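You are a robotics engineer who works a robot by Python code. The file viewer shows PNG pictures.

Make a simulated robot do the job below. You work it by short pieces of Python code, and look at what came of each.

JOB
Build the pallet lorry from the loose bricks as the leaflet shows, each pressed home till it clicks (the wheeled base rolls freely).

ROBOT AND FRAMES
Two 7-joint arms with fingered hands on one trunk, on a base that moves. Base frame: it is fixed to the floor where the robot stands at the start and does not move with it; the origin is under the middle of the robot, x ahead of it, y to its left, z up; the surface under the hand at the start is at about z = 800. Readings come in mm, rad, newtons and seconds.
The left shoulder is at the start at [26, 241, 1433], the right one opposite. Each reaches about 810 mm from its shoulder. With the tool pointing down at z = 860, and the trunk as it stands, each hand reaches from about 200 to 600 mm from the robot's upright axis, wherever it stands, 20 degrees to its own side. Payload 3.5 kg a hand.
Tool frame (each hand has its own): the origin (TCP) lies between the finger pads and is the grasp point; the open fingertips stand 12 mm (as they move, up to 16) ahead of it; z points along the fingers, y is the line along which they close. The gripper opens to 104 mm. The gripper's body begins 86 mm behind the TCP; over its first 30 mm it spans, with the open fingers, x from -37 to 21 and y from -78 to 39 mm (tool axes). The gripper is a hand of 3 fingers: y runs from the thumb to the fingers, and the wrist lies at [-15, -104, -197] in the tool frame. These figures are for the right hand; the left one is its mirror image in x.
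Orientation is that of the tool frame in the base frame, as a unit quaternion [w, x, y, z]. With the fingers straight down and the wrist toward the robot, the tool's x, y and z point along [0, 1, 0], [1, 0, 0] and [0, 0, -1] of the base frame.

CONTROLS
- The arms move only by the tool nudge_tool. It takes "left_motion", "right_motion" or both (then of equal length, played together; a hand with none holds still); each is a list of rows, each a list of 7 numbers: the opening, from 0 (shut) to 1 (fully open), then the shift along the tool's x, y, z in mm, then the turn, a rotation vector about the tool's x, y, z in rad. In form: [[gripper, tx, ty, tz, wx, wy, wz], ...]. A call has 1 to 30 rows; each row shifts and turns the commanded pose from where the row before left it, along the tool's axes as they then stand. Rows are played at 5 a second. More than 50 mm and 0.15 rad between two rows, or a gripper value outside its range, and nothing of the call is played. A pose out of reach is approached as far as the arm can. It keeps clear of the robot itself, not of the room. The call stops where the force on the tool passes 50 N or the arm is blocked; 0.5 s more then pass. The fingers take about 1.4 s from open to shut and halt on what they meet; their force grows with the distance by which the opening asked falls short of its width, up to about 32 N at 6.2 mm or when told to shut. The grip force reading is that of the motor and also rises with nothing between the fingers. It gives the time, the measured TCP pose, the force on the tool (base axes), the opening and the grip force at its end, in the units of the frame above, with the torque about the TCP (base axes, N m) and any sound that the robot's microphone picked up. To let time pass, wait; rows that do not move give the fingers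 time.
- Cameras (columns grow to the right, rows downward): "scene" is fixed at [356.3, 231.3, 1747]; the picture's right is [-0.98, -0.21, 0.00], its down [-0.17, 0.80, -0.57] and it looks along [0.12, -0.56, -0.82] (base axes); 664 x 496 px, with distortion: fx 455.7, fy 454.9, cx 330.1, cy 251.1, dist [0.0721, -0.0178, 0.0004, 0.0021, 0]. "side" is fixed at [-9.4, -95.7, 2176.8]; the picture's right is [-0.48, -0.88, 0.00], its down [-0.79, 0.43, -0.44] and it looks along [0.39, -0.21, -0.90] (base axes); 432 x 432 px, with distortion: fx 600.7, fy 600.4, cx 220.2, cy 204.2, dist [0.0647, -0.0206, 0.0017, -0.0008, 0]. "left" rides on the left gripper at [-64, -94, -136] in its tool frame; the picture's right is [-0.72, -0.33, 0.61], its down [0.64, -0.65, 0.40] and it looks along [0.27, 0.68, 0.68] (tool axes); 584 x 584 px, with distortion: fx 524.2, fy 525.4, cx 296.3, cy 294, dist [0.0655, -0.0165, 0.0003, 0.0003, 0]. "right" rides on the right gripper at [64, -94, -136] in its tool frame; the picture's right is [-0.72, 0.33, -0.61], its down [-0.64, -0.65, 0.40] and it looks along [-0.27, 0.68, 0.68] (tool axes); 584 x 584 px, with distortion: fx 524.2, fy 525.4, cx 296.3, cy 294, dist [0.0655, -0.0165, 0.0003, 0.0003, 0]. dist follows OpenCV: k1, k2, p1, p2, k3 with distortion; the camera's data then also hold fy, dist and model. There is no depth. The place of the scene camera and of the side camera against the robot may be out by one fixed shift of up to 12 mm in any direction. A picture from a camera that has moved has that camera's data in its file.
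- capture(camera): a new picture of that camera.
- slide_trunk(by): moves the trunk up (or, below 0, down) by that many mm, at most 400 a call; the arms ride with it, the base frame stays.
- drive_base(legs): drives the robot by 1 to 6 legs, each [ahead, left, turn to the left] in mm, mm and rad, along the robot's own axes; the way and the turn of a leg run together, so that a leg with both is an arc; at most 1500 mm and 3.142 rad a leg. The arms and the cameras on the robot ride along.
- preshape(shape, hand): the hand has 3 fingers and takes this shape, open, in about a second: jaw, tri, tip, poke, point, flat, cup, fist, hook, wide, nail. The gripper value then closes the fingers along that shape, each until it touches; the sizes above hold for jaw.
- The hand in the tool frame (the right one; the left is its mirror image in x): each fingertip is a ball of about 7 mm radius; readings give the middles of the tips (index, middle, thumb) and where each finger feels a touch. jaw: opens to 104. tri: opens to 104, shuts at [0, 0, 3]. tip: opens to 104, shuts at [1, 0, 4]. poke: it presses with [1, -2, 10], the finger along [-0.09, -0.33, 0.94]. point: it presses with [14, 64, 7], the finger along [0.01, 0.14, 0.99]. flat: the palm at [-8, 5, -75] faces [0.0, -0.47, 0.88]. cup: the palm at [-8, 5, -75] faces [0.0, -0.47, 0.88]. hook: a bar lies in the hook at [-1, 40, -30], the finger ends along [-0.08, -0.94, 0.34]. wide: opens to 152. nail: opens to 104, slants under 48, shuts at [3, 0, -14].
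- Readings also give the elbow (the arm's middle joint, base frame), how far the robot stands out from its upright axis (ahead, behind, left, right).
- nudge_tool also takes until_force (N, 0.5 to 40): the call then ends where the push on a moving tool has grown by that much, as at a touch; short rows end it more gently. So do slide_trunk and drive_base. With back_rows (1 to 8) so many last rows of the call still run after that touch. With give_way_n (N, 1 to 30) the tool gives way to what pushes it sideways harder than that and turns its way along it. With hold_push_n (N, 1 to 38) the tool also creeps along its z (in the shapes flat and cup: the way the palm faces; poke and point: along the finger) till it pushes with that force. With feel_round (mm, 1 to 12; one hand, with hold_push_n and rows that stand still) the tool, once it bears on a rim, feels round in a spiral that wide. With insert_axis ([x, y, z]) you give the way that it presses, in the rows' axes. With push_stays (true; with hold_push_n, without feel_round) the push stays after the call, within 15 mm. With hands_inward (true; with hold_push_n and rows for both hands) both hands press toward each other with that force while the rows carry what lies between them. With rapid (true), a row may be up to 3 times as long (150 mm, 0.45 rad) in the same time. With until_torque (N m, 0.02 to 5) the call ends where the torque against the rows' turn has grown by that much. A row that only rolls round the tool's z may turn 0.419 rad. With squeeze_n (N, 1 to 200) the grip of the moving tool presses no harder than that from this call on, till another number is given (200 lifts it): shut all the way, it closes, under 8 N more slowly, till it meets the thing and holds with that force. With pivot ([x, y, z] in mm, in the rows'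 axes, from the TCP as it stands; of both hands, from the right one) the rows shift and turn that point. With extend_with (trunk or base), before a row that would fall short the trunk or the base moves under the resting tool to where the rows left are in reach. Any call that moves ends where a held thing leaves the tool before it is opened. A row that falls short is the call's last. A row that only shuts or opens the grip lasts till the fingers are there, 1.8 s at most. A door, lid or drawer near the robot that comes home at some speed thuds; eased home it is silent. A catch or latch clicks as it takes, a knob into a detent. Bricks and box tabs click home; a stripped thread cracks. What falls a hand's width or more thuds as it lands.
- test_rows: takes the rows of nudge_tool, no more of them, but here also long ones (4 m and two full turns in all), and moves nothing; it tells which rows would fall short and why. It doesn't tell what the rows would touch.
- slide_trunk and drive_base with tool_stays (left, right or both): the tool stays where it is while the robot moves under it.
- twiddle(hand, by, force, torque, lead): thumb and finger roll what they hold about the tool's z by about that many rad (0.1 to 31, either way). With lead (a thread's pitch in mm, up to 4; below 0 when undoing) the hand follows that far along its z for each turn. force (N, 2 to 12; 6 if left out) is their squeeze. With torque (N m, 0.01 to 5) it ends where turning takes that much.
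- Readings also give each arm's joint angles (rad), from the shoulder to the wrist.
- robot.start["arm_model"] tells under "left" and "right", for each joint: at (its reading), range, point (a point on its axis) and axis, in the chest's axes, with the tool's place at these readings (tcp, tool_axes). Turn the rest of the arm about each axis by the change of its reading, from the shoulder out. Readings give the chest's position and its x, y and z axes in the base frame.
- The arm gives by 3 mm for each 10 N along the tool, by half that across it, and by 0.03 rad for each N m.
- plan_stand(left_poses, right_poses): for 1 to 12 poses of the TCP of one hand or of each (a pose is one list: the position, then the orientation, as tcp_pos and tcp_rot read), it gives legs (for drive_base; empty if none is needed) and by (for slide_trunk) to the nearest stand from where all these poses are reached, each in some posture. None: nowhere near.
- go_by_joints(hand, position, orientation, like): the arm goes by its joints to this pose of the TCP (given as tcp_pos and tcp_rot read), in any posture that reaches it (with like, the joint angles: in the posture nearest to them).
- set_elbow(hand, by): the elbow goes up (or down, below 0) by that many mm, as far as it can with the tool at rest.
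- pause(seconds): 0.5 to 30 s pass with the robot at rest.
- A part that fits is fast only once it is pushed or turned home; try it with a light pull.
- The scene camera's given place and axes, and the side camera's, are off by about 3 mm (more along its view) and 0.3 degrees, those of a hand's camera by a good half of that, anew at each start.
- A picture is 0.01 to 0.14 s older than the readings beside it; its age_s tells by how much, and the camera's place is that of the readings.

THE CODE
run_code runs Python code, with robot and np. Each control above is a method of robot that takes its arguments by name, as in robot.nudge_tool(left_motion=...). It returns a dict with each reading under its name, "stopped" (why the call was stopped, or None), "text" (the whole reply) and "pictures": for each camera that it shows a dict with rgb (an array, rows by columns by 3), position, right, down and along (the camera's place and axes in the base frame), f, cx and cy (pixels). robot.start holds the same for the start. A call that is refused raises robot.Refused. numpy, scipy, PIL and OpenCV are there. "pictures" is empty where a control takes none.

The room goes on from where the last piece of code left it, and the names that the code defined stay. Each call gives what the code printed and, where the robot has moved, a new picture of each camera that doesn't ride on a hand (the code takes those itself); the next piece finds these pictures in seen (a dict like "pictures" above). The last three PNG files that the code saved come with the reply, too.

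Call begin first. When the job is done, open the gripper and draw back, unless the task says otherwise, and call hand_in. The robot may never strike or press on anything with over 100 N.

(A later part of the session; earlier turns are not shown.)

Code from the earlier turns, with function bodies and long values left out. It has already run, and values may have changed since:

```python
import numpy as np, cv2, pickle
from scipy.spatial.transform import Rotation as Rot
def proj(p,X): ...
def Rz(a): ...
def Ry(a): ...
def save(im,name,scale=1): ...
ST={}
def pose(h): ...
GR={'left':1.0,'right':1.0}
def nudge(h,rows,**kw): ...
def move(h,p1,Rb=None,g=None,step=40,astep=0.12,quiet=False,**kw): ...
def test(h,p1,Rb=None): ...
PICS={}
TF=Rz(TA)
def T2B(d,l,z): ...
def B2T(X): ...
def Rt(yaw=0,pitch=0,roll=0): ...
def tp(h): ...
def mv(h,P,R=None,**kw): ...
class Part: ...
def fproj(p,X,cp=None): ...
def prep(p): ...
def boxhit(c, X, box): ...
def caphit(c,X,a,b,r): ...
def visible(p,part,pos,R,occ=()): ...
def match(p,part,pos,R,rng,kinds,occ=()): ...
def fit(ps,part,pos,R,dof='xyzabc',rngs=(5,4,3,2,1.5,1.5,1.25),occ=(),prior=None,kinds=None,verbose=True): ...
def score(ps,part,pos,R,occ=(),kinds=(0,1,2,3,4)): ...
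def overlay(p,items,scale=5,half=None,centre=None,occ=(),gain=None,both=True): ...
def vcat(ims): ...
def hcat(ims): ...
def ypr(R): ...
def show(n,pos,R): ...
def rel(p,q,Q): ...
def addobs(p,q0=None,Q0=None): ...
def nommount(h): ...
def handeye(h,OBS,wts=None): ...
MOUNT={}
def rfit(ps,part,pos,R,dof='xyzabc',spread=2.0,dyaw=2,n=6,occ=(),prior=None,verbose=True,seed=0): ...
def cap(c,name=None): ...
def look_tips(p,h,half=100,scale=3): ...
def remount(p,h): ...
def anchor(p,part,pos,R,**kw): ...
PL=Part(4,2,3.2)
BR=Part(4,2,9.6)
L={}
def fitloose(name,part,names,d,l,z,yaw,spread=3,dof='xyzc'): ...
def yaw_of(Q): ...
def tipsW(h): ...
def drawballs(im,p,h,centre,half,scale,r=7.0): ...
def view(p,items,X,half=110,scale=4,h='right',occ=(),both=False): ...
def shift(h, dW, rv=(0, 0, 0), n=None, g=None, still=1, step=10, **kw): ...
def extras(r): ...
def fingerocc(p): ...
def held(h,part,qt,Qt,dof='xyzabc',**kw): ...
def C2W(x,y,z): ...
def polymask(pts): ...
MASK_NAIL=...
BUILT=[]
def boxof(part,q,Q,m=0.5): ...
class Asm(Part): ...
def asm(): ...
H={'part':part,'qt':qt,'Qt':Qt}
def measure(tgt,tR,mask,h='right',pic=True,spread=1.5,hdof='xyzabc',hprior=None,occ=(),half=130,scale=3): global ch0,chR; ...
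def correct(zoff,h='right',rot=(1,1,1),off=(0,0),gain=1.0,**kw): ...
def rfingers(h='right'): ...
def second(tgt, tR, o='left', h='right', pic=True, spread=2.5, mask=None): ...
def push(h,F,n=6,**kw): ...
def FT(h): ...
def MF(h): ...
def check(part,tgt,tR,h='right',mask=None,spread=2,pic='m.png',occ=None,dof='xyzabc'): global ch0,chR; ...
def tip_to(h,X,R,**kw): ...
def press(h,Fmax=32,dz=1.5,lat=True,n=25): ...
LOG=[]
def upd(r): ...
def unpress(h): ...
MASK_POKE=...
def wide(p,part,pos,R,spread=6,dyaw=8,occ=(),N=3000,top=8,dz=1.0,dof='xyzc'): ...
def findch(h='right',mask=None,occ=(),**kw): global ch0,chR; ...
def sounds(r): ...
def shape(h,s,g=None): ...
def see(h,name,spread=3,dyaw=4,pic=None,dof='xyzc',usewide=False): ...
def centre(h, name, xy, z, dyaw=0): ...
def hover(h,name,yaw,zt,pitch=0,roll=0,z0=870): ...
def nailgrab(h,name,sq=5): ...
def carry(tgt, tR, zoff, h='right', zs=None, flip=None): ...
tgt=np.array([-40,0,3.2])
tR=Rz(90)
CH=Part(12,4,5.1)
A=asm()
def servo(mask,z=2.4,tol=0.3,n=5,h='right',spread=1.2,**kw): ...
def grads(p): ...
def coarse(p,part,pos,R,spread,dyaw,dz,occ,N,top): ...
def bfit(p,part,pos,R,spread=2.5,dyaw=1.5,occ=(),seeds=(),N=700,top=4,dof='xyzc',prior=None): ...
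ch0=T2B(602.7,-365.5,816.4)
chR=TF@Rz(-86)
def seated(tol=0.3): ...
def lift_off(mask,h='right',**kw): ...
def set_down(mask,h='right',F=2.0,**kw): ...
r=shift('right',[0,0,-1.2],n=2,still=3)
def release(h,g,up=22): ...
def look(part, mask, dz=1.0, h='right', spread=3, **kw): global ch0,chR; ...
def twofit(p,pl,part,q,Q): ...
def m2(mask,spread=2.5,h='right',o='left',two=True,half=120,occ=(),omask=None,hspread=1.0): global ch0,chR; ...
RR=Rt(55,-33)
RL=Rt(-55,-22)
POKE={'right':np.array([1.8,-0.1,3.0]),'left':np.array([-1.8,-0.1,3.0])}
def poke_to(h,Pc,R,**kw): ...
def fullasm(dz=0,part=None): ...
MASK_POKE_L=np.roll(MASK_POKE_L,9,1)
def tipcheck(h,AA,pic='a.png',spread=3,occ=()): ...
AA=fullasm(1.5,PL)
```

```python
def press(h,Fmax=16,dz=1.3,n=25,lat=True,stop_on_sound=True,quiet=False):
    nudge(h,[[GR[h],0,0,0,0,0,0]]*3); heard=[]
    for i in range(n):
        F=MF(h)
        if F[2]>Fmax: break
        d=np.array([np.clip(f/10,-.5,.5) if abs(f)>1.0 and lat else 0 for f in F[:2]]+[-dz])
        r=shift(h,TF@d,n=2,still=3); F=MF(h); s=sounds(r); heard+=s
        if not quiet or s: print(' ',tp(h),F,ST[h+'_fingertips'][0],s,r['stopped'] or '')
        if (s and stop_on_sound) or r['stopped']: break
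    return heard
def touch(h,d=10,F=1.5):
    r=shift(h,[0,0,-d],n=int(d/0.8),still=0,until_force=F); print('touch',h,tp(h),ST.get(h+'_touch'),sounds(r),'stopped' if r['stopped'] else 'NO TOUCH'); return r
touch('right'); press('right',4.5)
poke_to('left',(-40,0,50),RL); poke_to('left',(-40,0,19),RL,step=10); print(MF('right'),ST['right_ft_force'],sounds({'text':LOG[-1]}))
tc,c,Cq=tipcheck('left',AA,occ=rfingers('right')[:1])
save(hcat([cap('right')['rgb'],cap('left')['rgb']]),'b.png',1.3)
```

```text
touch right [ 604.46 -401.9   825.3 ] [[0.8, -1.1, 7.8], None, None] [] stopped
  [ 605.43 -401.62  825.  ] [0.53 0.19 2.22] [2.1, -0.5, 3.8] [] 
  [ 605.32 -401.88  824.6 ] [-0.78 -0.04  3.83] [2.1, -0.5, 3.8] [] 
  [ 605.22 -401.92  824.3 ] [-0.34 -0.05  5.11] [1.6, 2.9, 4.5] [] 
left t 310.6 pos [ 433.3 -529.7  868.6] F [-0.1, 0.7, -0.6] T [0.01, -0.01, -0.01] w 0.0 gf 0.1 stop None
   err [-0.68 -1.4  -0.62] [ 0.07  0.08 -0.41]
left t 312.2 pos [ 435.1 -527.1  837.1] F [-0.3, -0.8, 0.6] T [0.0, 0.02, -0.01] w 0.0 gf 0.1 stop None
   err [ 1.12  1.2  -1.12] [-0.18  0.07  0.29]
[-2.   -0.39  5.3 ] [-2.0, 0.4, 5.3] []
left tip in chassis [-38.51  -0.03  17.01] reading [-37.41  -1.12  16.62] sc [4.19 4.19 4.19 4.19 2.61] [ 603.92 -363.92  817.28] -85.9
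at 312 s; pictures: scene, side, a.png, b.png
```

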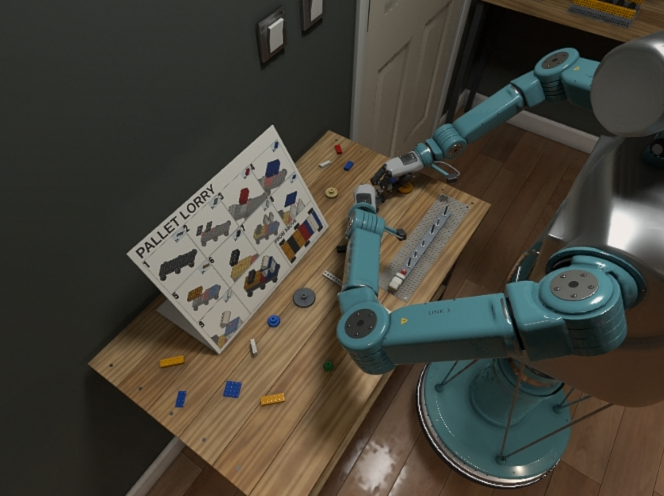

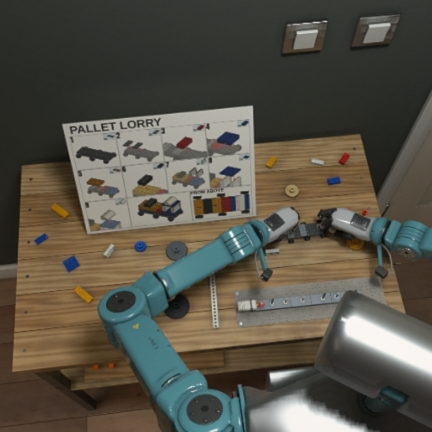

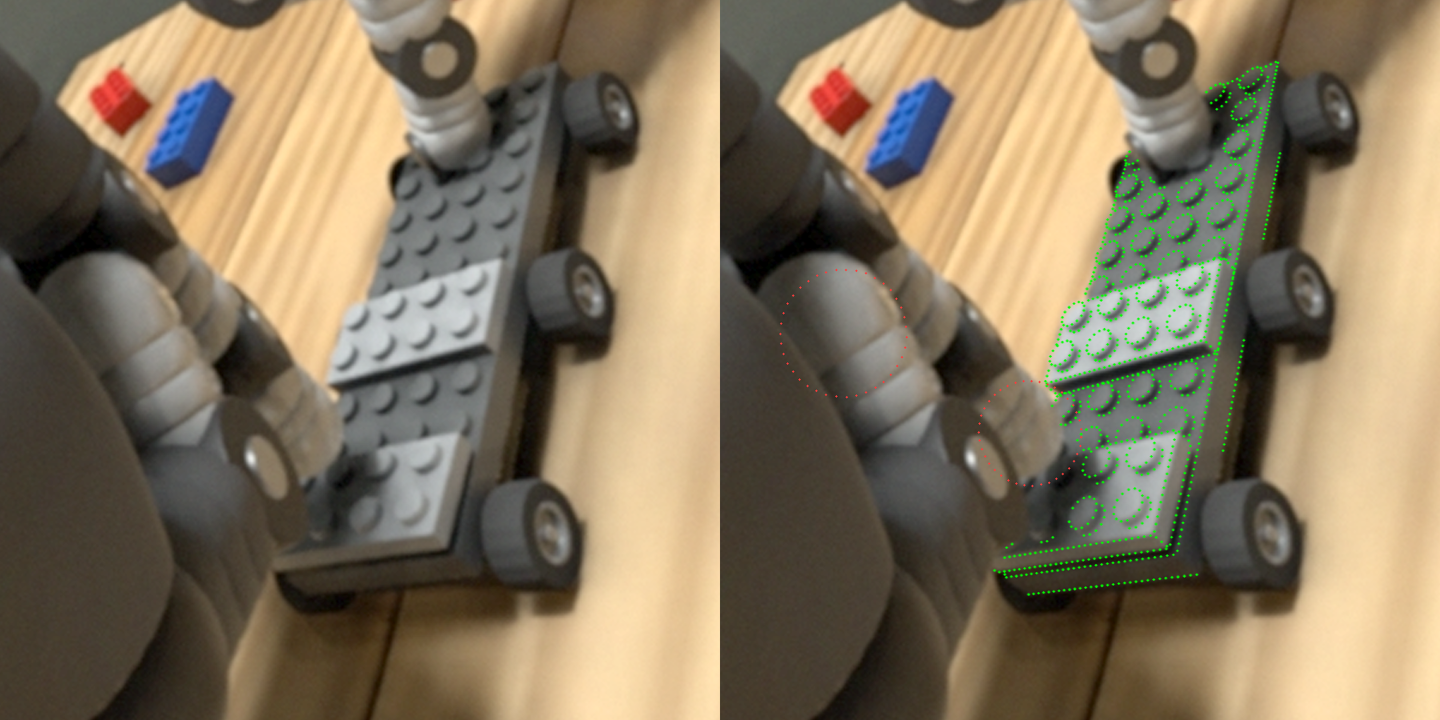

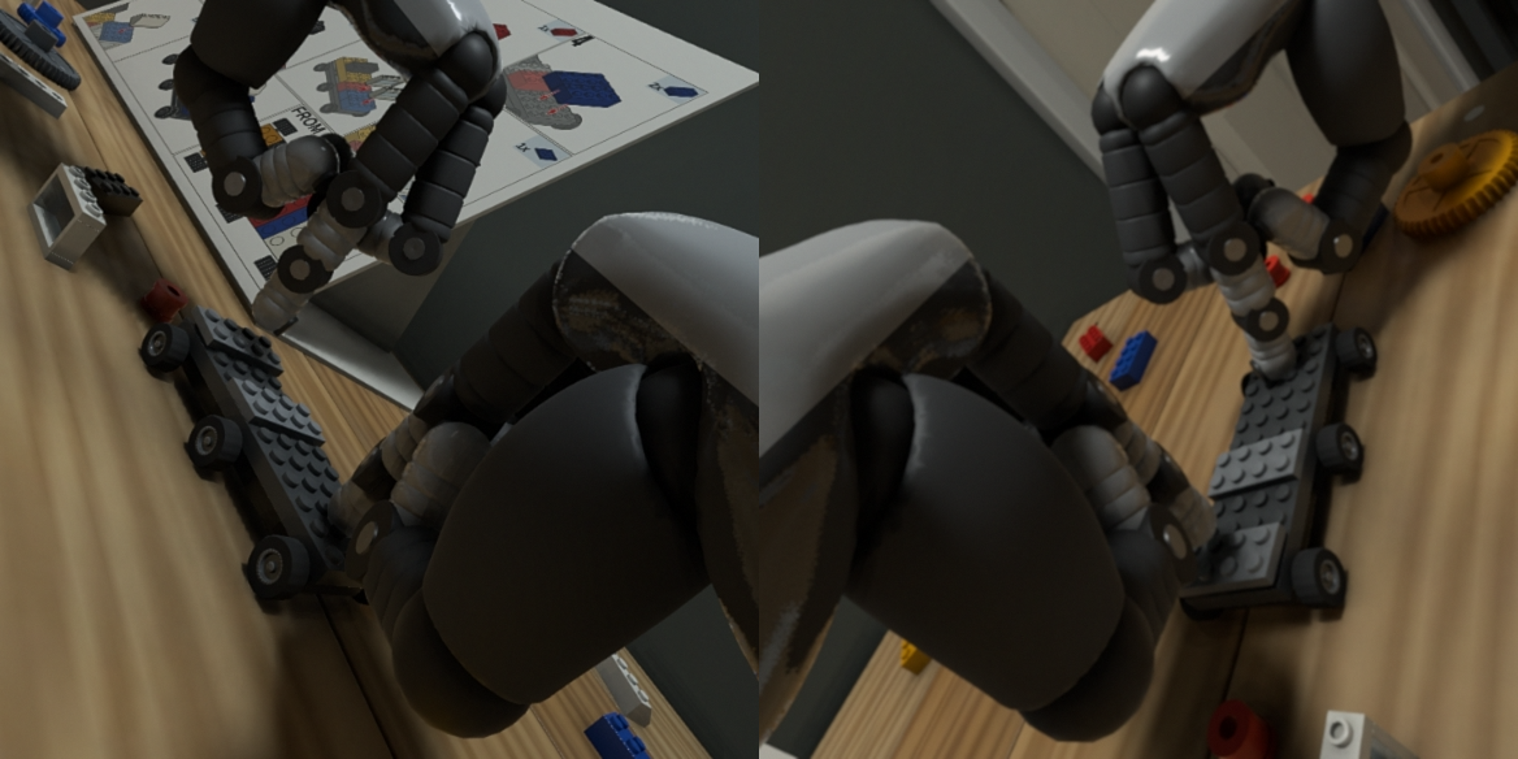

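```python
shift('left',Cq@np.array([-1.7,0,-1]))
touch('left'); print(press('left',22,1.5)); print(MF('right'),ST['right_ft_force']); print(LOG[-1])
```

```text
touch left [ 600.94 -322.34  830.8 ] [[-2.1, -2.5, 8.3], None, None] [] stopped
  [ 601.01 -322.52  830.5 ] [-0.81 -0.04  3.11] [-2.1, 1.3, 2.7] [] 
  [ 601.11 -322.48  830.4 ] [-1.59  0.57  5.02] [-2.1, 1.3, 2.7] [] 
  [ 601.52 -322.96  831.1 ] [-1.3   1.12  6.41] [-2.1, 1.3, 2.7] [] 
  [ 601.54 -322.74  830.9 ] [-1.71  0.61  9.2 ] [-2.1, 1.3, 2.7] [] 
  [ 600.91 -323.32  829.8 ] [-1.05  0.6  10.25] [-2.6, -0.1, 3.5] [] 
  [ 599.91 -323.51  828.  ] [-3.82  1.28 12.08] [-1.9, 2.4, 4.8] [] 
  [ 599.35 -323.2   829.2 ] [-4.84  0.96 13.82] [-2.3, 4.2, 3.6] [] 
  [ 599.97 -323.92  828.  ] [-4.47  0.74 14.62] [-2.3, 4.2, 3.6] [] 
  [ 599.93 -324.37  828.  ] [-4.6   0.78 16.22] [-2.3, 4.2, 3.6] [] 
  [ 600.25 -324.35  827.8 ] [-2.2   0.56 18.82] [-1.4, 3.4, 4.0] [] 
  [ 599.7  -325.11  827.4 ] [-2.73  0.53 19.72] [-1.4, 3.4, 4.0] [] 
  [ 599.36 -324.82  827.2 ] [-3.26  0.7  21.3 ] [-2.3, 4.1, 3.3] [] 
  [ 598.14 -326.07  828.1 ] [-2.78  0.32 24.04] [-1.0, 3.5, 3.5] [] 
[]
[ 0.31 -0.5   1.49] [0.6, -1.2, 0.8]
t: 333.1
left_tcp_pos: [430.6, -527.9, 828.1]
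left_tcp_rot: [0.205, 0.972, 0.109, 0.022]
left_ft_force: [-2.5, 2.3, 24.3]
left_mean force: [-2.45, 1.35, 24.04]
left_wrist_torque: [-0.27, -0.01, 0.02]
left_grip_width: 0.0
left_grip_force: 0.0
left_shape: poke
left_fingertips: [[-1.0, 3.5, 3.5], [9.0, -3.7, -47.1], [-6.6, -3.2, -40.5]]
left_touch: [[-0.9, 7.7, 9.4], -, -]
left_joint angles: [1.127, 0.552, -1.478, 1.6, 0.761, -0.326, 0.342]
left_elbow: [355.3, -88.5, 1032.0]
right_tcp_pos: [406.4, -599.5, 825.4]
right_tcp_rot: [0.135, 0.458, 0.842, 0.252]
right_ft_force: [0.6, -1.2, 0.8]
right_mean force: [0.1, -0.58, 1.49]
right_wrist_torque: [-0.01, 0.0, -0.01]
right_grip_width: 0.0
right_grip_force: 0.1
right_shape: poke
right_fingertips: [[2.6, 2.9, 4.5], [-8.0, -4.0, -46.4], [5.9, -2.7, -41.0]]
right_touch: [[2.0, -0.9, 6.9], -, -]
right_joint angles: [1.26, 0.771, -1.778, 1.597, 1.196, 0.148, -0.002]
right_elbow: [38.1, -827.7, 1075.4]
left joints allow a turn about the tool's z of: [0.175, -1.92]
trunk travel left (down, up): [-280.0, 475.0]
robot x, y, heading: [-66.0, -323.0, -0.384]
stands out: [569.0, 240.0, 440.0, 501.0]
chest position: [-16.2, -342.5, 1185.7]
chest axes: [[0.9185, -0.3689, -0.1424], [0.3726, 0.928, 0.0], [0.1321, -0.053, 0.9898]]
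at 333 s; pictures: scene, side
```

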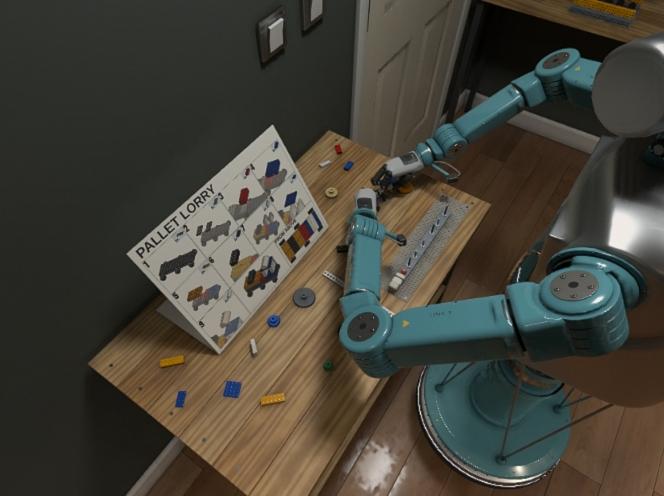

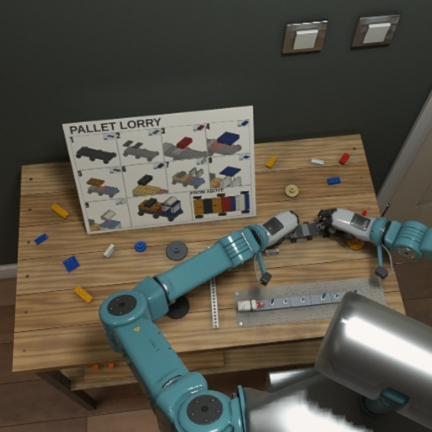

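```python
for i,t in enumerate(LOG):
    s=sounds({'text':t})
    if s: print(i,t.split('\n')[0],s)
pr=cap('right');pl=cap('left')
ims=[]
for p in (pr,pl):
    ctr=proj(p,C2W(-38,-5,0)); ims.append(overlay(p,[(CH,ch0,chR)],scale=7,half=55,centre=ctr,gain=130)[:,:770])
save(hcat(ims),'a.png')
```

```text
10 t: 257.5 ['right hand out of reach, approached as far as the arm can: row 15 (row 15: the arm is stretched; short by 5.0 mm and 0.035 rad)']
at 334 s; pictures: a.png
```

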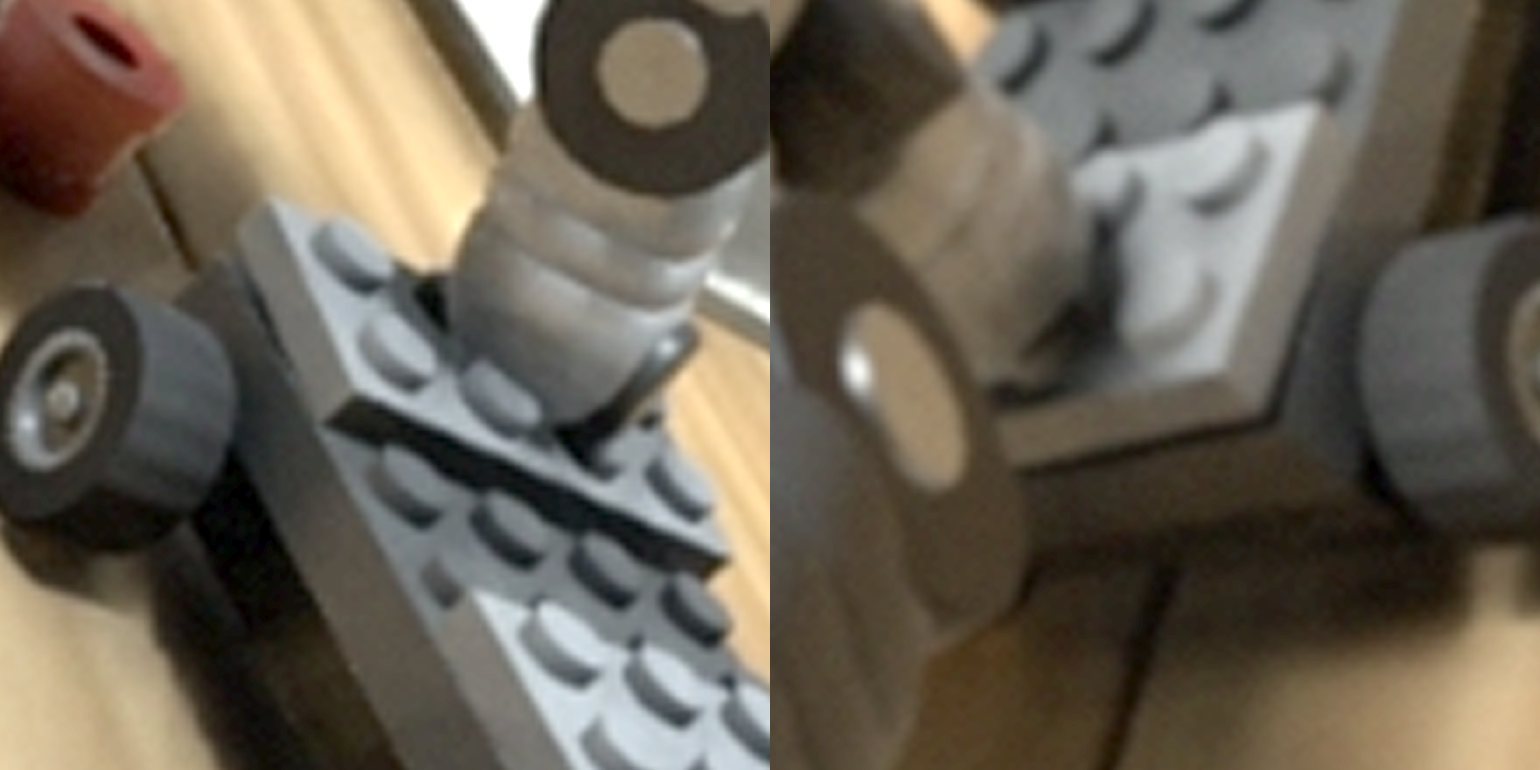

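```python
press('right',4.5); print(press('left',35,1.5)); print(MF('right'))
def closeup(x=-38,y=-5,z=0,half=55,scale=7,name='a.png',gain=130):
    ims=[]
    for h in ('right','left'):
        p=cap(h); ctr=proj(p,C2W(x,y,z)); ims.append(overlay(p,[(CH,ch0,chR)],scale=scale,half=half,centre=ctr,gain=gain)[:,:2*half*scale])
    save(hcat(ims),name)
closeup()
```

```text
[ 602.96 -401.65  825.1 ] [0.32 0.28 2.08] [2.6, 2.9, 4.5] [] 
  [ 603.59 -402.15  824.8 ] [0.07 0.17 3.98] [2.6, 2.9, 4.5] [] 
  [ 603.48 -401.87  824.4 ] [0.52 0.13 5.48] [2.6, 2.9, 4.5] [] 
  [ 598.77 -326.03  827.5 ] [-0.82 -0.27 25.61] [-2.2, 2.6, 3.1] [] 
  [ 599.7  -326.19  828.3 ] [-1.83 -0.57 27.23] [-2.2, 2.6, 3.1] [] 
  [ 599.5  -326.49  828.1 ] [-2.68 -0.14 30.16] [-2.1, 4.0, 4.3] [] 
  [ 599.87 -326.34  827.9 ] [-1.84  0.02 31.49] [-1.9, 4.7, 4.2] [] 
  [ 600.15 -326.76  827.9 ] [-2.37  0.57 34.44] [-1.8, 4.1, 3.9] ['heard: click'] 
['heard: click']
[ 1.15 -0.71  4.7 ]
at 346 s; pictures: scene, side, a.png
```

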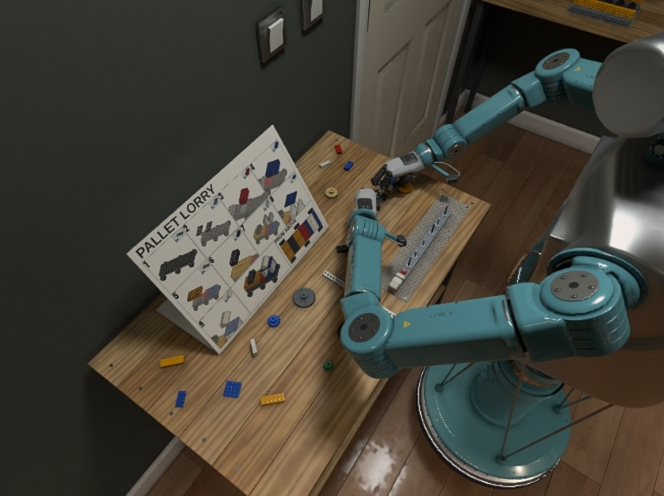

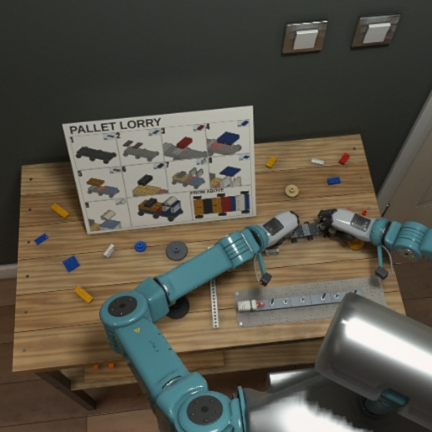

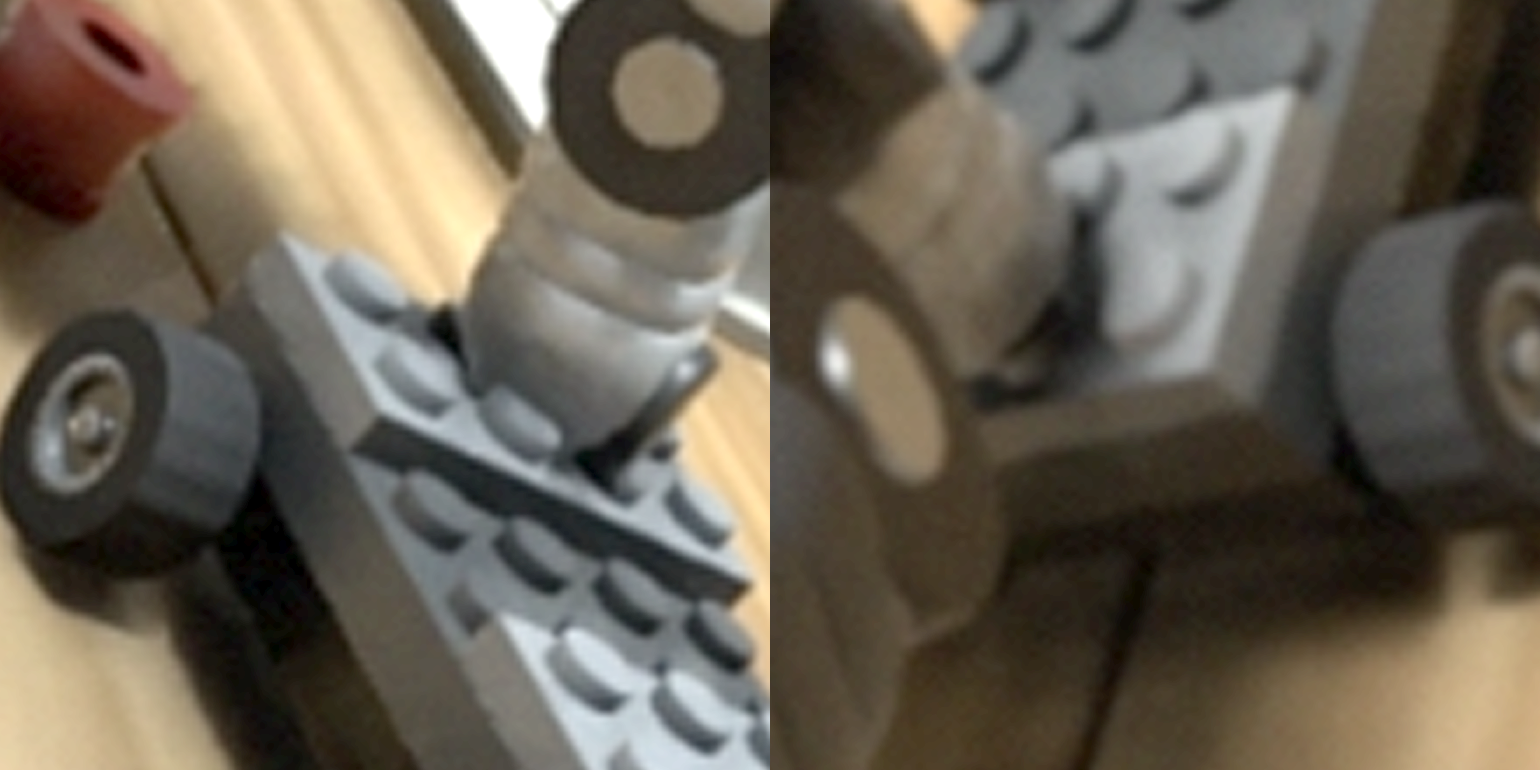

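```python
BUILT.append(('grey2',PL,tgt.copy(),tR.copy())); A=asm()
def unpress(h,up=15):
    for i in range(14):
        F=MF(h)
        if F[2]<1.5: break
        d=[np.clip(f/7,-1,1) for f in F[:2]]+[np.clip(F[2]/3.5,1.5,4)]
        r=shift(h,TF@np.array(d),n=2,still=2)
        if sounds(r): print(sounds(r))
    r=shift(h,[0,0,up],step=5); print('off',h,tp(h),sounds(r))
_cap=cap
unpress('left'); nudge('right',[[1,0,0,0,0,0,0]]*3); unpress('right')
t,R=pose('right'); move('right',t+TF@np.array([-15,-60,25]),R,quiet=True)
RL=Rt(-55,-28)
poke_to('left',(-8,0,24),RL,step=10)
def aim(h,AA,xy,z,pic='a.png',occ=()):
    global ch0,chR
    tc,c,Cq=tipcheck(h,AA,pic=pic,occ=occ,spread=4); ch0=np.array([c[0],c[1],ch0[2]]); chR=Cq
    shift(h,Cq@(np.array([xy[0],xy[1],z])-tc))
aim('left',A,(-8.5,0),16)
touch('left'); print(press('left',36,2.2)); closeup(-8,-5)
```

```text
off left [ 599.22 -323.68  843.2 ] []
off right [ 603.02 -403.14  838.8 ] []
left t 364.1 pos [ 422.5 -558.6  842.9] F [0.8, -0.8, 0.8] T [0.01, 0.02, -0.02] w 0.0 gf 0.0 stop None
   err [-1.44 -0.18 -0.2 ] [ 0.06 -0.2   0.15]
left tip in chassis [-7.92 -0.87 22.36] reading [-6.52 -0.11 23.2 ] sc [2.89 2.8  2.78 2.57 2.55] [ 602.82 -367.53  817.84] -87.0
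touch left [ 604.24 -356.63  828.2 ] [[-3.6, 6.8, 12.7], None, None] [] stopped
  [ 604.28 -356.18  827.8 ] [-0.4   0.47  4.4 ] [-2.1, 0.9, 3.2] [] 
  [ 604.04 -356.93  827.5 ] [-1.24  0.02  7.  ] [-2.1, 0.9, 3.2] [] 
  [ 604.65 -357.11  829.3 ] [-0.89 -0.12  9.32] [-1.9, -0.1, 2.8] [] 
  [ 603.01 -358.64  827.5 ] [ 0.58  0.25 12.48] [-1.9, -0.1, 2.8] [] 
  [ 602.47 -357.57  826.8 ] [-1.76  0.07 15.08] [-2.2, 2.2, 4.0] [] 
  [ 600.99 -359.25  826.  ] [-4.29  0.06 16.07] [-2.0, 4.1, 3.7] [] 
  [ 600.94 -359.38  825.8 ] [-4.68 -0.1  18.82] [-2.0, 4.1, 3.7] [] 
  [ 600.75 -359.46  825.7 ] [-3.68 -0.3  21.59] [-2.0, 4.1, 3.7] [] 
  [ 602.94 -359.54  826.3 ] [-2.93 -0.09 24.7 ] [-2.0, 4.1, 3.7] [] 
  [ 602.49 -361.34  825.8 ] [-3.4  -0.3  28.29] [-2.0, 4.1, 3.7] [] 
  [ 602.47 -361.56  825.7 ] [-2.73 -0.24 29.79] [-2.0, 4.1, 3.7] [] 
  [ 602.12 -361.49  825.5 ] [-2.17  0.26 32.18] [-1.3, 4.5, 4.3] [] 
  [ 602.4  -361.92  825.6 ] [-2.21 -0.27 35.12] [-1.8, 4.6, 4.5] [] 
  [ 602.07 -361.62  825.4 ] [-1.46  0.17 38.43] [-1.8, 4.6, 4.5] [] 
[]
at 387 s; pictures: scene, side, a.png
```

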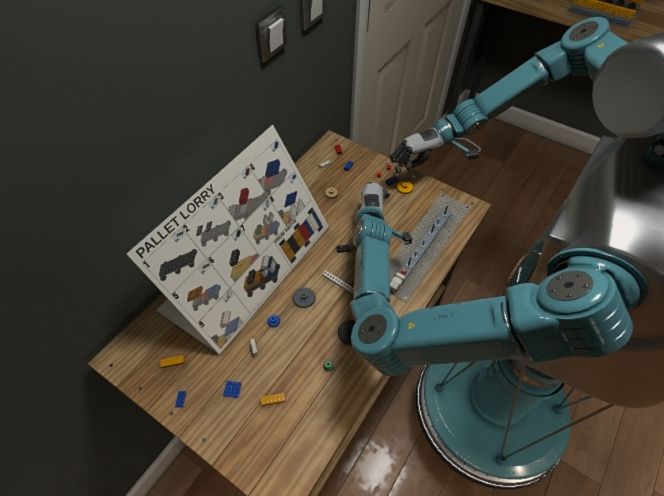

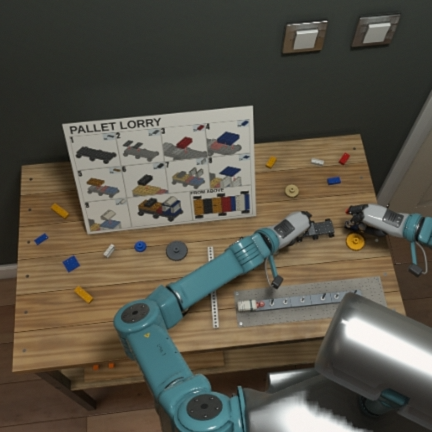

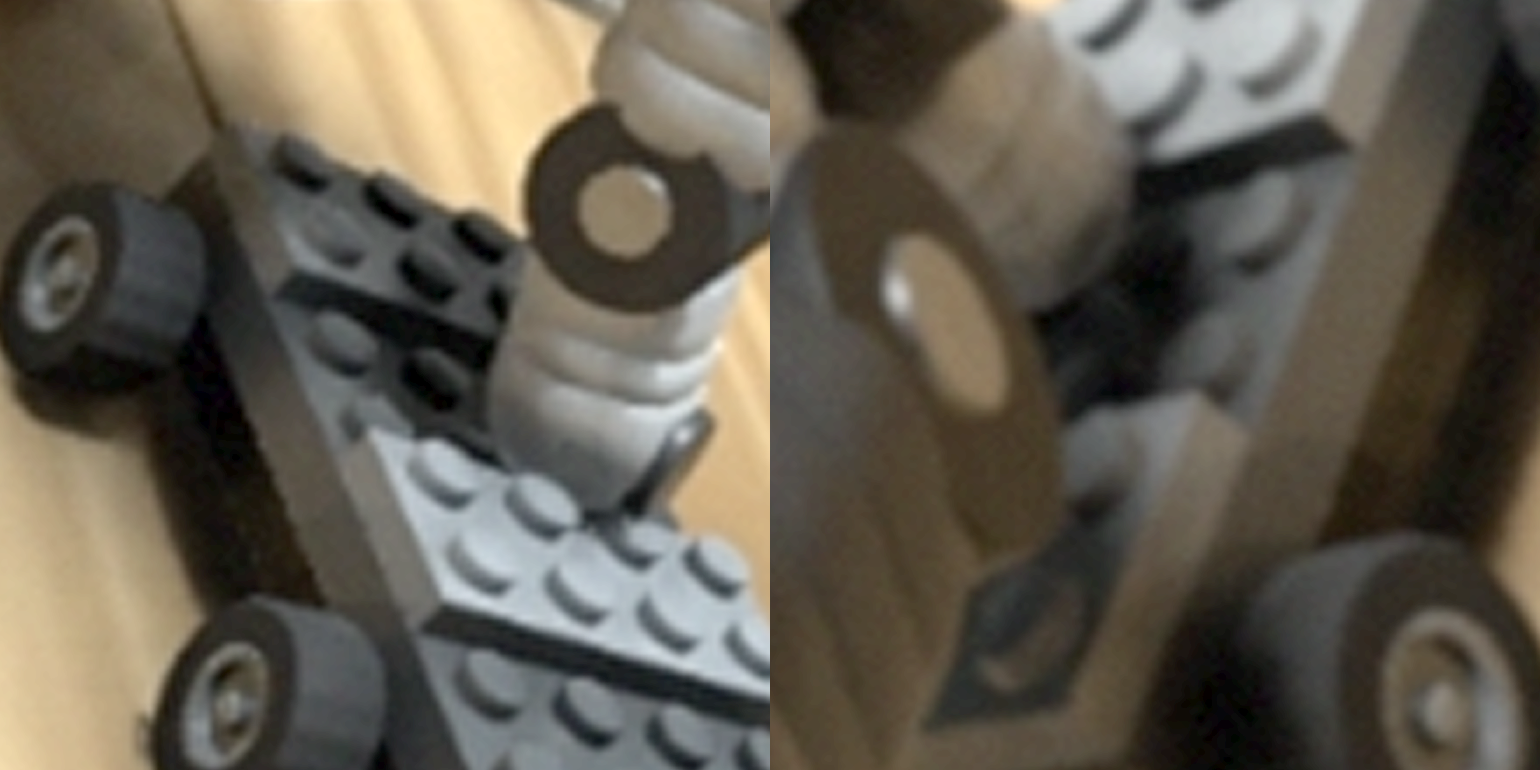

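```python
unpress('left',up=14)
def find(h,AA,mask,occ=(),spread=4,dyaw=4,alias=(-16,-8,0,8,16),p=None):
    global ch0,chR
    if p is None: p=cap(h)
    p['mask']=mask; best=[]
    for dx in alias:
        c,Cq=bfit(p,AA,C2W(dx,0,0),chR,spread=spread,dyaw=dyaw,N=700,top=2,occ=occ); best.append((H['sc'][0],dx,c,Cq))
    print('  find',[(b[1],round(float(b[0]),2)) for b in best])
    best.sort(key=lambda b:-b[0]); s,dx,c,Cq=best[0]; ch0=np.array([c[0],c[1],ch0[2]]); chR=Cq; show('chassis',c,Cq)
    return p,c,Cq
def tipcheck(h,AA,pic='a.png',spread=4,occ=()):
    p,c,Cq=find(h,AA,MASK_POKE if h=='right' else MASK_POKE_L,occ=occ,spread=spread)
    tc=Cq.T@(p['tcp']+p['R']@POKE[h]-c); print(h,'tip in chassis',tc,'reading',Cq.T@(tipsW(h)[0]-c))
    if pic: save(view(p,[(AA,c,Cq)],(c+p['tcp'])/2,150,3,h=h,both=True,occ=occ),pic,0.8)
    return tc,c,Cq
aim('left',A,(-8.5,0),16,pic='b.png')
```

```text
off left [ 601.35 -356.95  841.4 ] []
  find [(-16, 2.9), (-8, 2.37), (0, 2.75), (8, 3.94), (16, 3.95)]
chassis T [ 603.48 -379.45  817.89] ypr [-87.02   0.     0.  ]
left tip in chassis [-20.51  -1.78  20.81] reading [-19.94  -2.36  20.9 ]
at 399 s; pictures: scene, side, b.png
```

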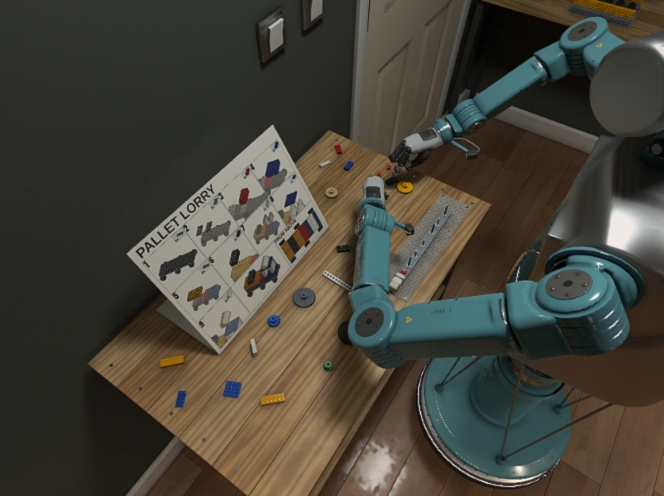

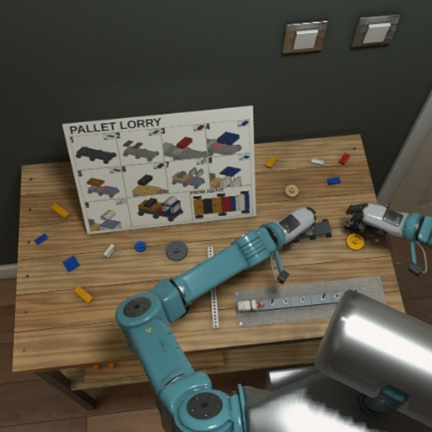

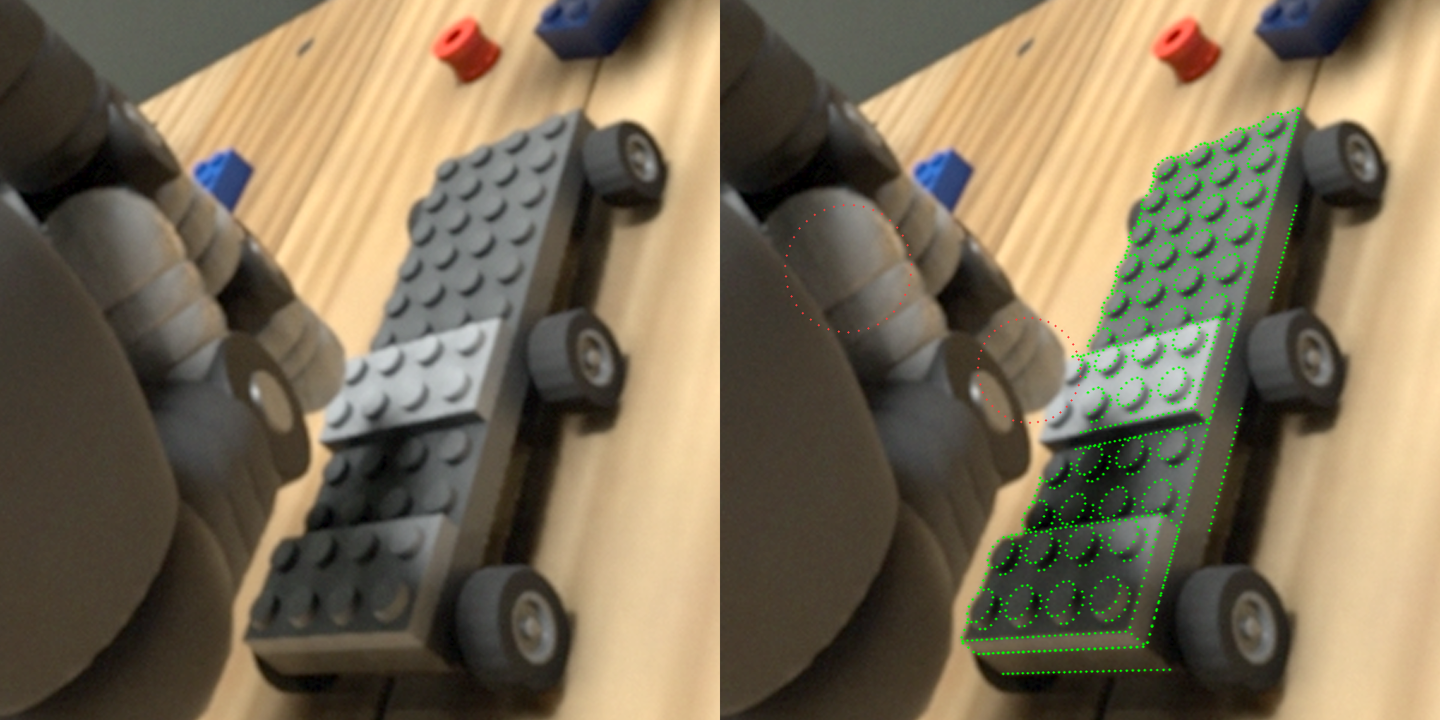

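```python
touch('left'); print(press('left',35,2.8)); closeup(-8,-5)
unpress('left',up=20)
```

```text
touch left [ 603.57 -370.08  827.6 ] [[-3.8, -3.4, 8.0], None, None] [] stopped
  [ 603.83 -370.19  827.1 ] [-0.27  0.21  3.22] [-1.5, 0.2, 2.8] [] 
  [ 602.72 -370.1   828.3 ] [-2.01 -0.01  7.73] [-2.4, 1.4, 3.4] [] 
  [ 602.8  -370.29  828.4 ] [-1.72 -0.38 11.5 ] [-2.4, 1.4, 3.4] [] 
  [ 603.38 -369.08  827.5 ] [-1.33  0.15 14.43] [-2.4, 1.4, 3.4] [] 
  [ 604.72 -369.72  827.6 ] [-0.72  0.04 17.31] [-2.4, 1.4, 3.4] [] 
  [ 603.21 -370.77  827.8 ] [-1.9  -0.03 21.49] [-2.4, 1.4, 3.4] [] 
  [ 602.74 -370.42  826.3 ] [-0.65 -0.15 26.41] [-2.5, -0.4, 2.1] [] 
  [ 601.26 -373.4   827.6 ] [-5.69 -0.39 28.66] [-1.2, 4.1, 4.4] [] 
  [ 602.77 -371.81  826.4 ] [-1.82 -0.01 32.85] [-1.8, 1.9, 3.0] [] 
  [ 602.6  -374.04  826.4 ] [-2.92 -0.09 36.02] [-3.7, 6.3, 4.5] [] 
[]
off left [ 601.67 -368.59  848.2 ] []
at 428 s; pictures: scene, side, a.png
```

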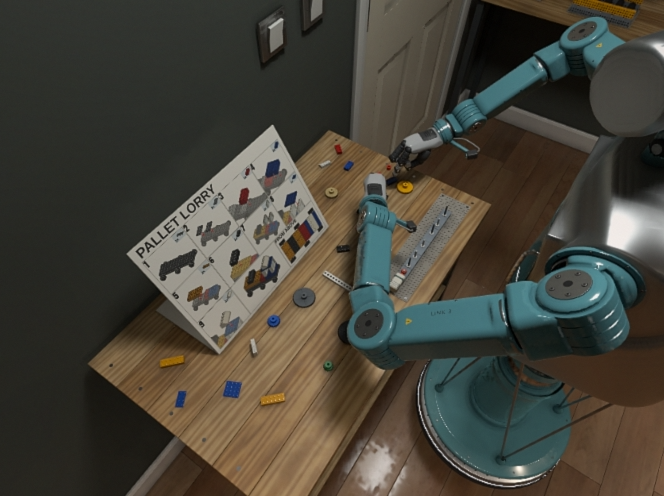

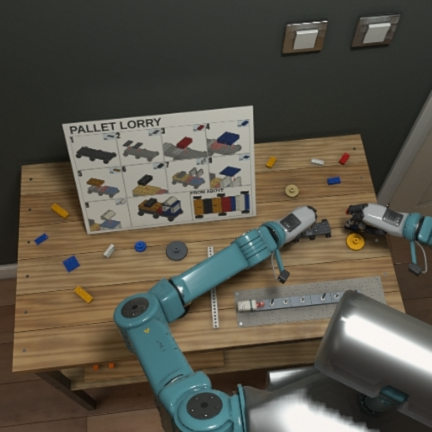

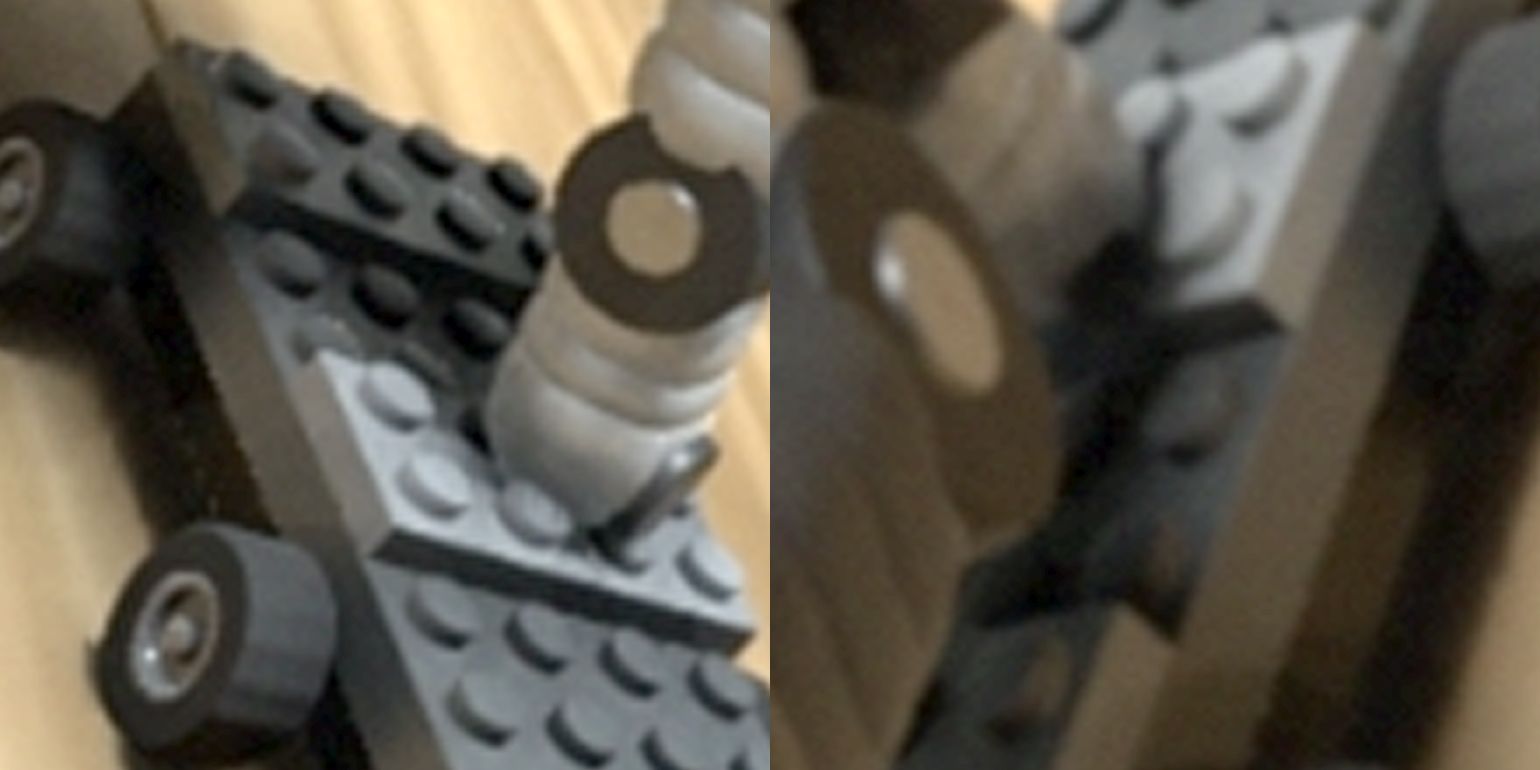

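```python
def cap(c,name=None):
    r=robot.capture(camera=c); p=r['pictures'][c]
    if 'heard' in r['text']: print('capture:',r['text'])
    if c in('left','right'):
        p['tcp'],p['R']=pose(c); p['h']=c
        m,M=MOUNT[c]; p['position']=p['tcp']+p['R']@m; C_=p['R']@M
        p['right'],p['down'],p['along']=C_.T
        p['tips']=np.array(ST[c+'_fingertips'])
    if name: PICS[name]=p
    return prep(p)
mv('left',(570,-300,880),Rt(-55,-20),quiet=True); mv('left',(540,-215,880),Rt(-50))
shape('right','tip',0.45)
L['red']=(BR,T2B(798,-503,809.3),TF@Rz(-38)); L['blue2']=(BR,T2B(737,-463,809.3),TF@Rz(93))
q,Q=wide(PICS['cal1'],BR,*L['red'][1:],spread=6,dyaw=8,dz=0.1,dof='xyc'); show('red',q,Q); L['red']=(BR,q,Q)
q,Q=wide(PICS['cal1'],BR,*L['blue2'][1:],spread=6,dyaw=8,dz=0.1,dof='xyc'); show('blue2',q,Q); L['blue2']=(BR,q,Q)
mv('right',(600,-470,880),Rt(0))
print(test('right',T2B(798,-503,810),Rt(-38)))
```

```text
left t 430.6 pos [ 417.4 -404.   879.1] F [-0.9, 0.6, -0.2] T [0.01, -0.02, -0.02] w 0.0 gf 0.0 stop None
   err [-1.33 -0.9  -0.9 ] [0.17 0.38 0.5 ]
  wide [4.89 4.89 4.89 4.89 4.89 4.89 4.89 4.89]
red T [ 799.91 -503.13  809.39] ypr [-41.24   0.     0.  ]
  wide [4.92 4.92 4.92 4.92 4.92 4.92 4.92 4.92]
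blue2 T [ 737.75 -463.61  809.32] ypr [93.8  0.   0. ]
right t 435.8 pos [ 377.9 -660.1  879.9] F [-0.8, -0.5, 0.0] T [0.04, 0.01, -0.01] w 47.7 gf 0.1 stop None
   err [-0.04  1.76 -0.1 ] [ 0.13 -0.19  0.03]
right hand would fall short: row 6 (row 6: the arm is stretched; short by 23.0 mm and 0.07 rad; the last pose is in reach with the trunk moved by -150.0 mm; with extend_with the robot looks for a place from which the rows are in reach)
right fingertips at the last pose, as now bent (base frame): [[564.0, -796.0, 805.0], [540.0, -770.0, 856.0], [533.0, -742.0, 806.0]]
at 436 s; pictures: scene, side
```

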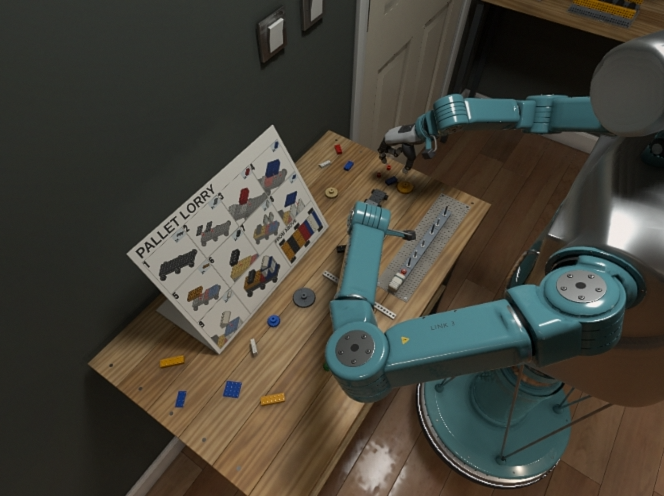

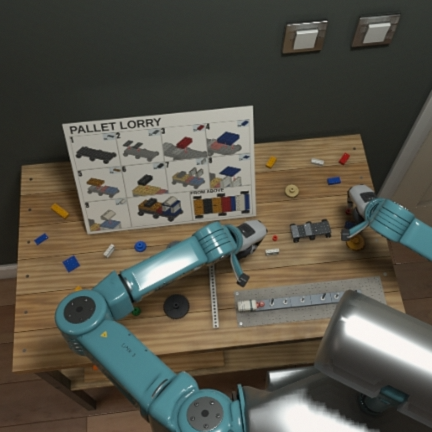

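```python
r=upd(robot.slide_trunk(by=-130,tool_stays='both')); print(r['stopped'],sounds(r),ST['trunk travel left (down, up)'],ST['chest axes'])
print(B2T(ST['chest position']),B2T(ST['left_elbow']),B2T(ST['right_elbow']),tp('left'),tp('right'))
for P,y in [((800,-503,808),-41),((738,-464,808),94),((738,-464,808),-86),((797,-431,808),70),((602,-390,830),0)]:
    print(P,y,test('right',T2B(*P),Rt(y)).split('\n')[0])
```

```text
None [] [-150.0, 605.0] [[0.8914, -0.358, -0.2778], [0.3726, 0.928, 0.0], [0.2578, -0.1035, 0.9606]]
[ 163.83 -323.91 1056.3 ] [ 392.28  132.33 1020.5 ] [ 417.06 -695.91  908.1 ] [ 538.99 -215.52  880.1 ] [ 599.24 -468.51  880.2 ]
(800, -503, 808) -41 every row is in reach
(738, -464, 808) 94 every row is in reach
(738, -464, 808) -86 every row is in reach
(797, -431, 808) 70 right hand would fall short: row 11 (row 11: the arm is stretched; short by 8.0 mm and 0.035 rad; the last pose is in reach with the trunk moved by -50.0 mm; with extend_with the robot looks for a place from which the rows are in reach)
(602, -390, 830) 0 every row is in reach
at 439 s; pictures: scene, side
```

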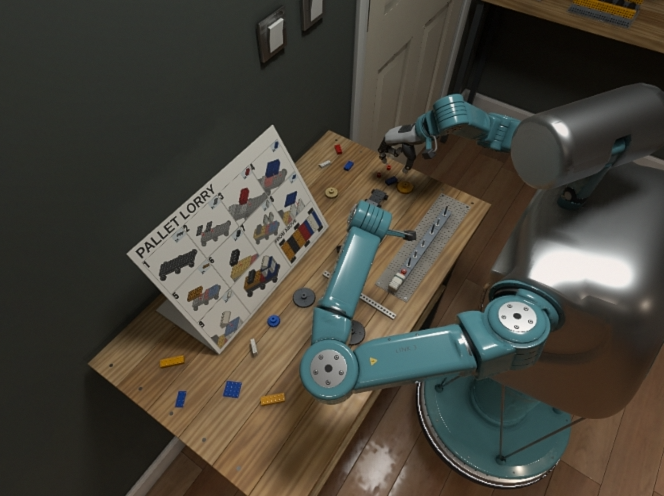

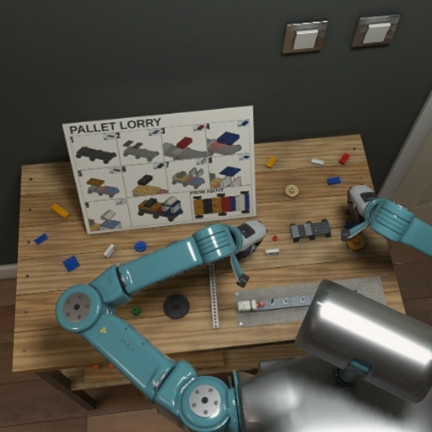

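```python
def elb(): print('elbows',B2T(ST['left_elbow']),B2T(ST['right_elbow']))
hover('right','red',-41,840); elb(); see('right','red')
centre('right','red',(0,0),18); p=see('right','red',pic='a.png'); save(p['rgb'],'b.png',1.5); elb()
```

```text
right t 441.2 pos [ 551.1 -767.7  841.4] F [0.0, -0.1, 0.6] T [-0.01, 0.01, 0.0] w 47.5 gf 0.0 stop None
   err [0.59 0.37 1.4 ] [-0.06 -0.25 -0.09]
elbows [ 392.28  132.33 1020.5 ] [ 480.22 -589.99  979.2 ]
red [ 798.98 -503.36  810.15] yaw -41.4 tool yaw -41.1 in tool [-1.59 -0.57 31.25] tips [-0.7 29.7  4.3] [  0.2 -32.    3.6] score 2.62
red [ 798.61 -504.46  810.37] yaw -41.4 tool yaw -41.1 in tool [ 0.38 -0.27 19.23] tips [-0.7 29.7  4.3] [  0.2 -32.    3.6] score 2.25
elbows [ 392.28  132.33 1020.5 ] [ 475.08 -588.52  972.3 ]
at 442 s; pictures: scene, side, a.png, b.png
```

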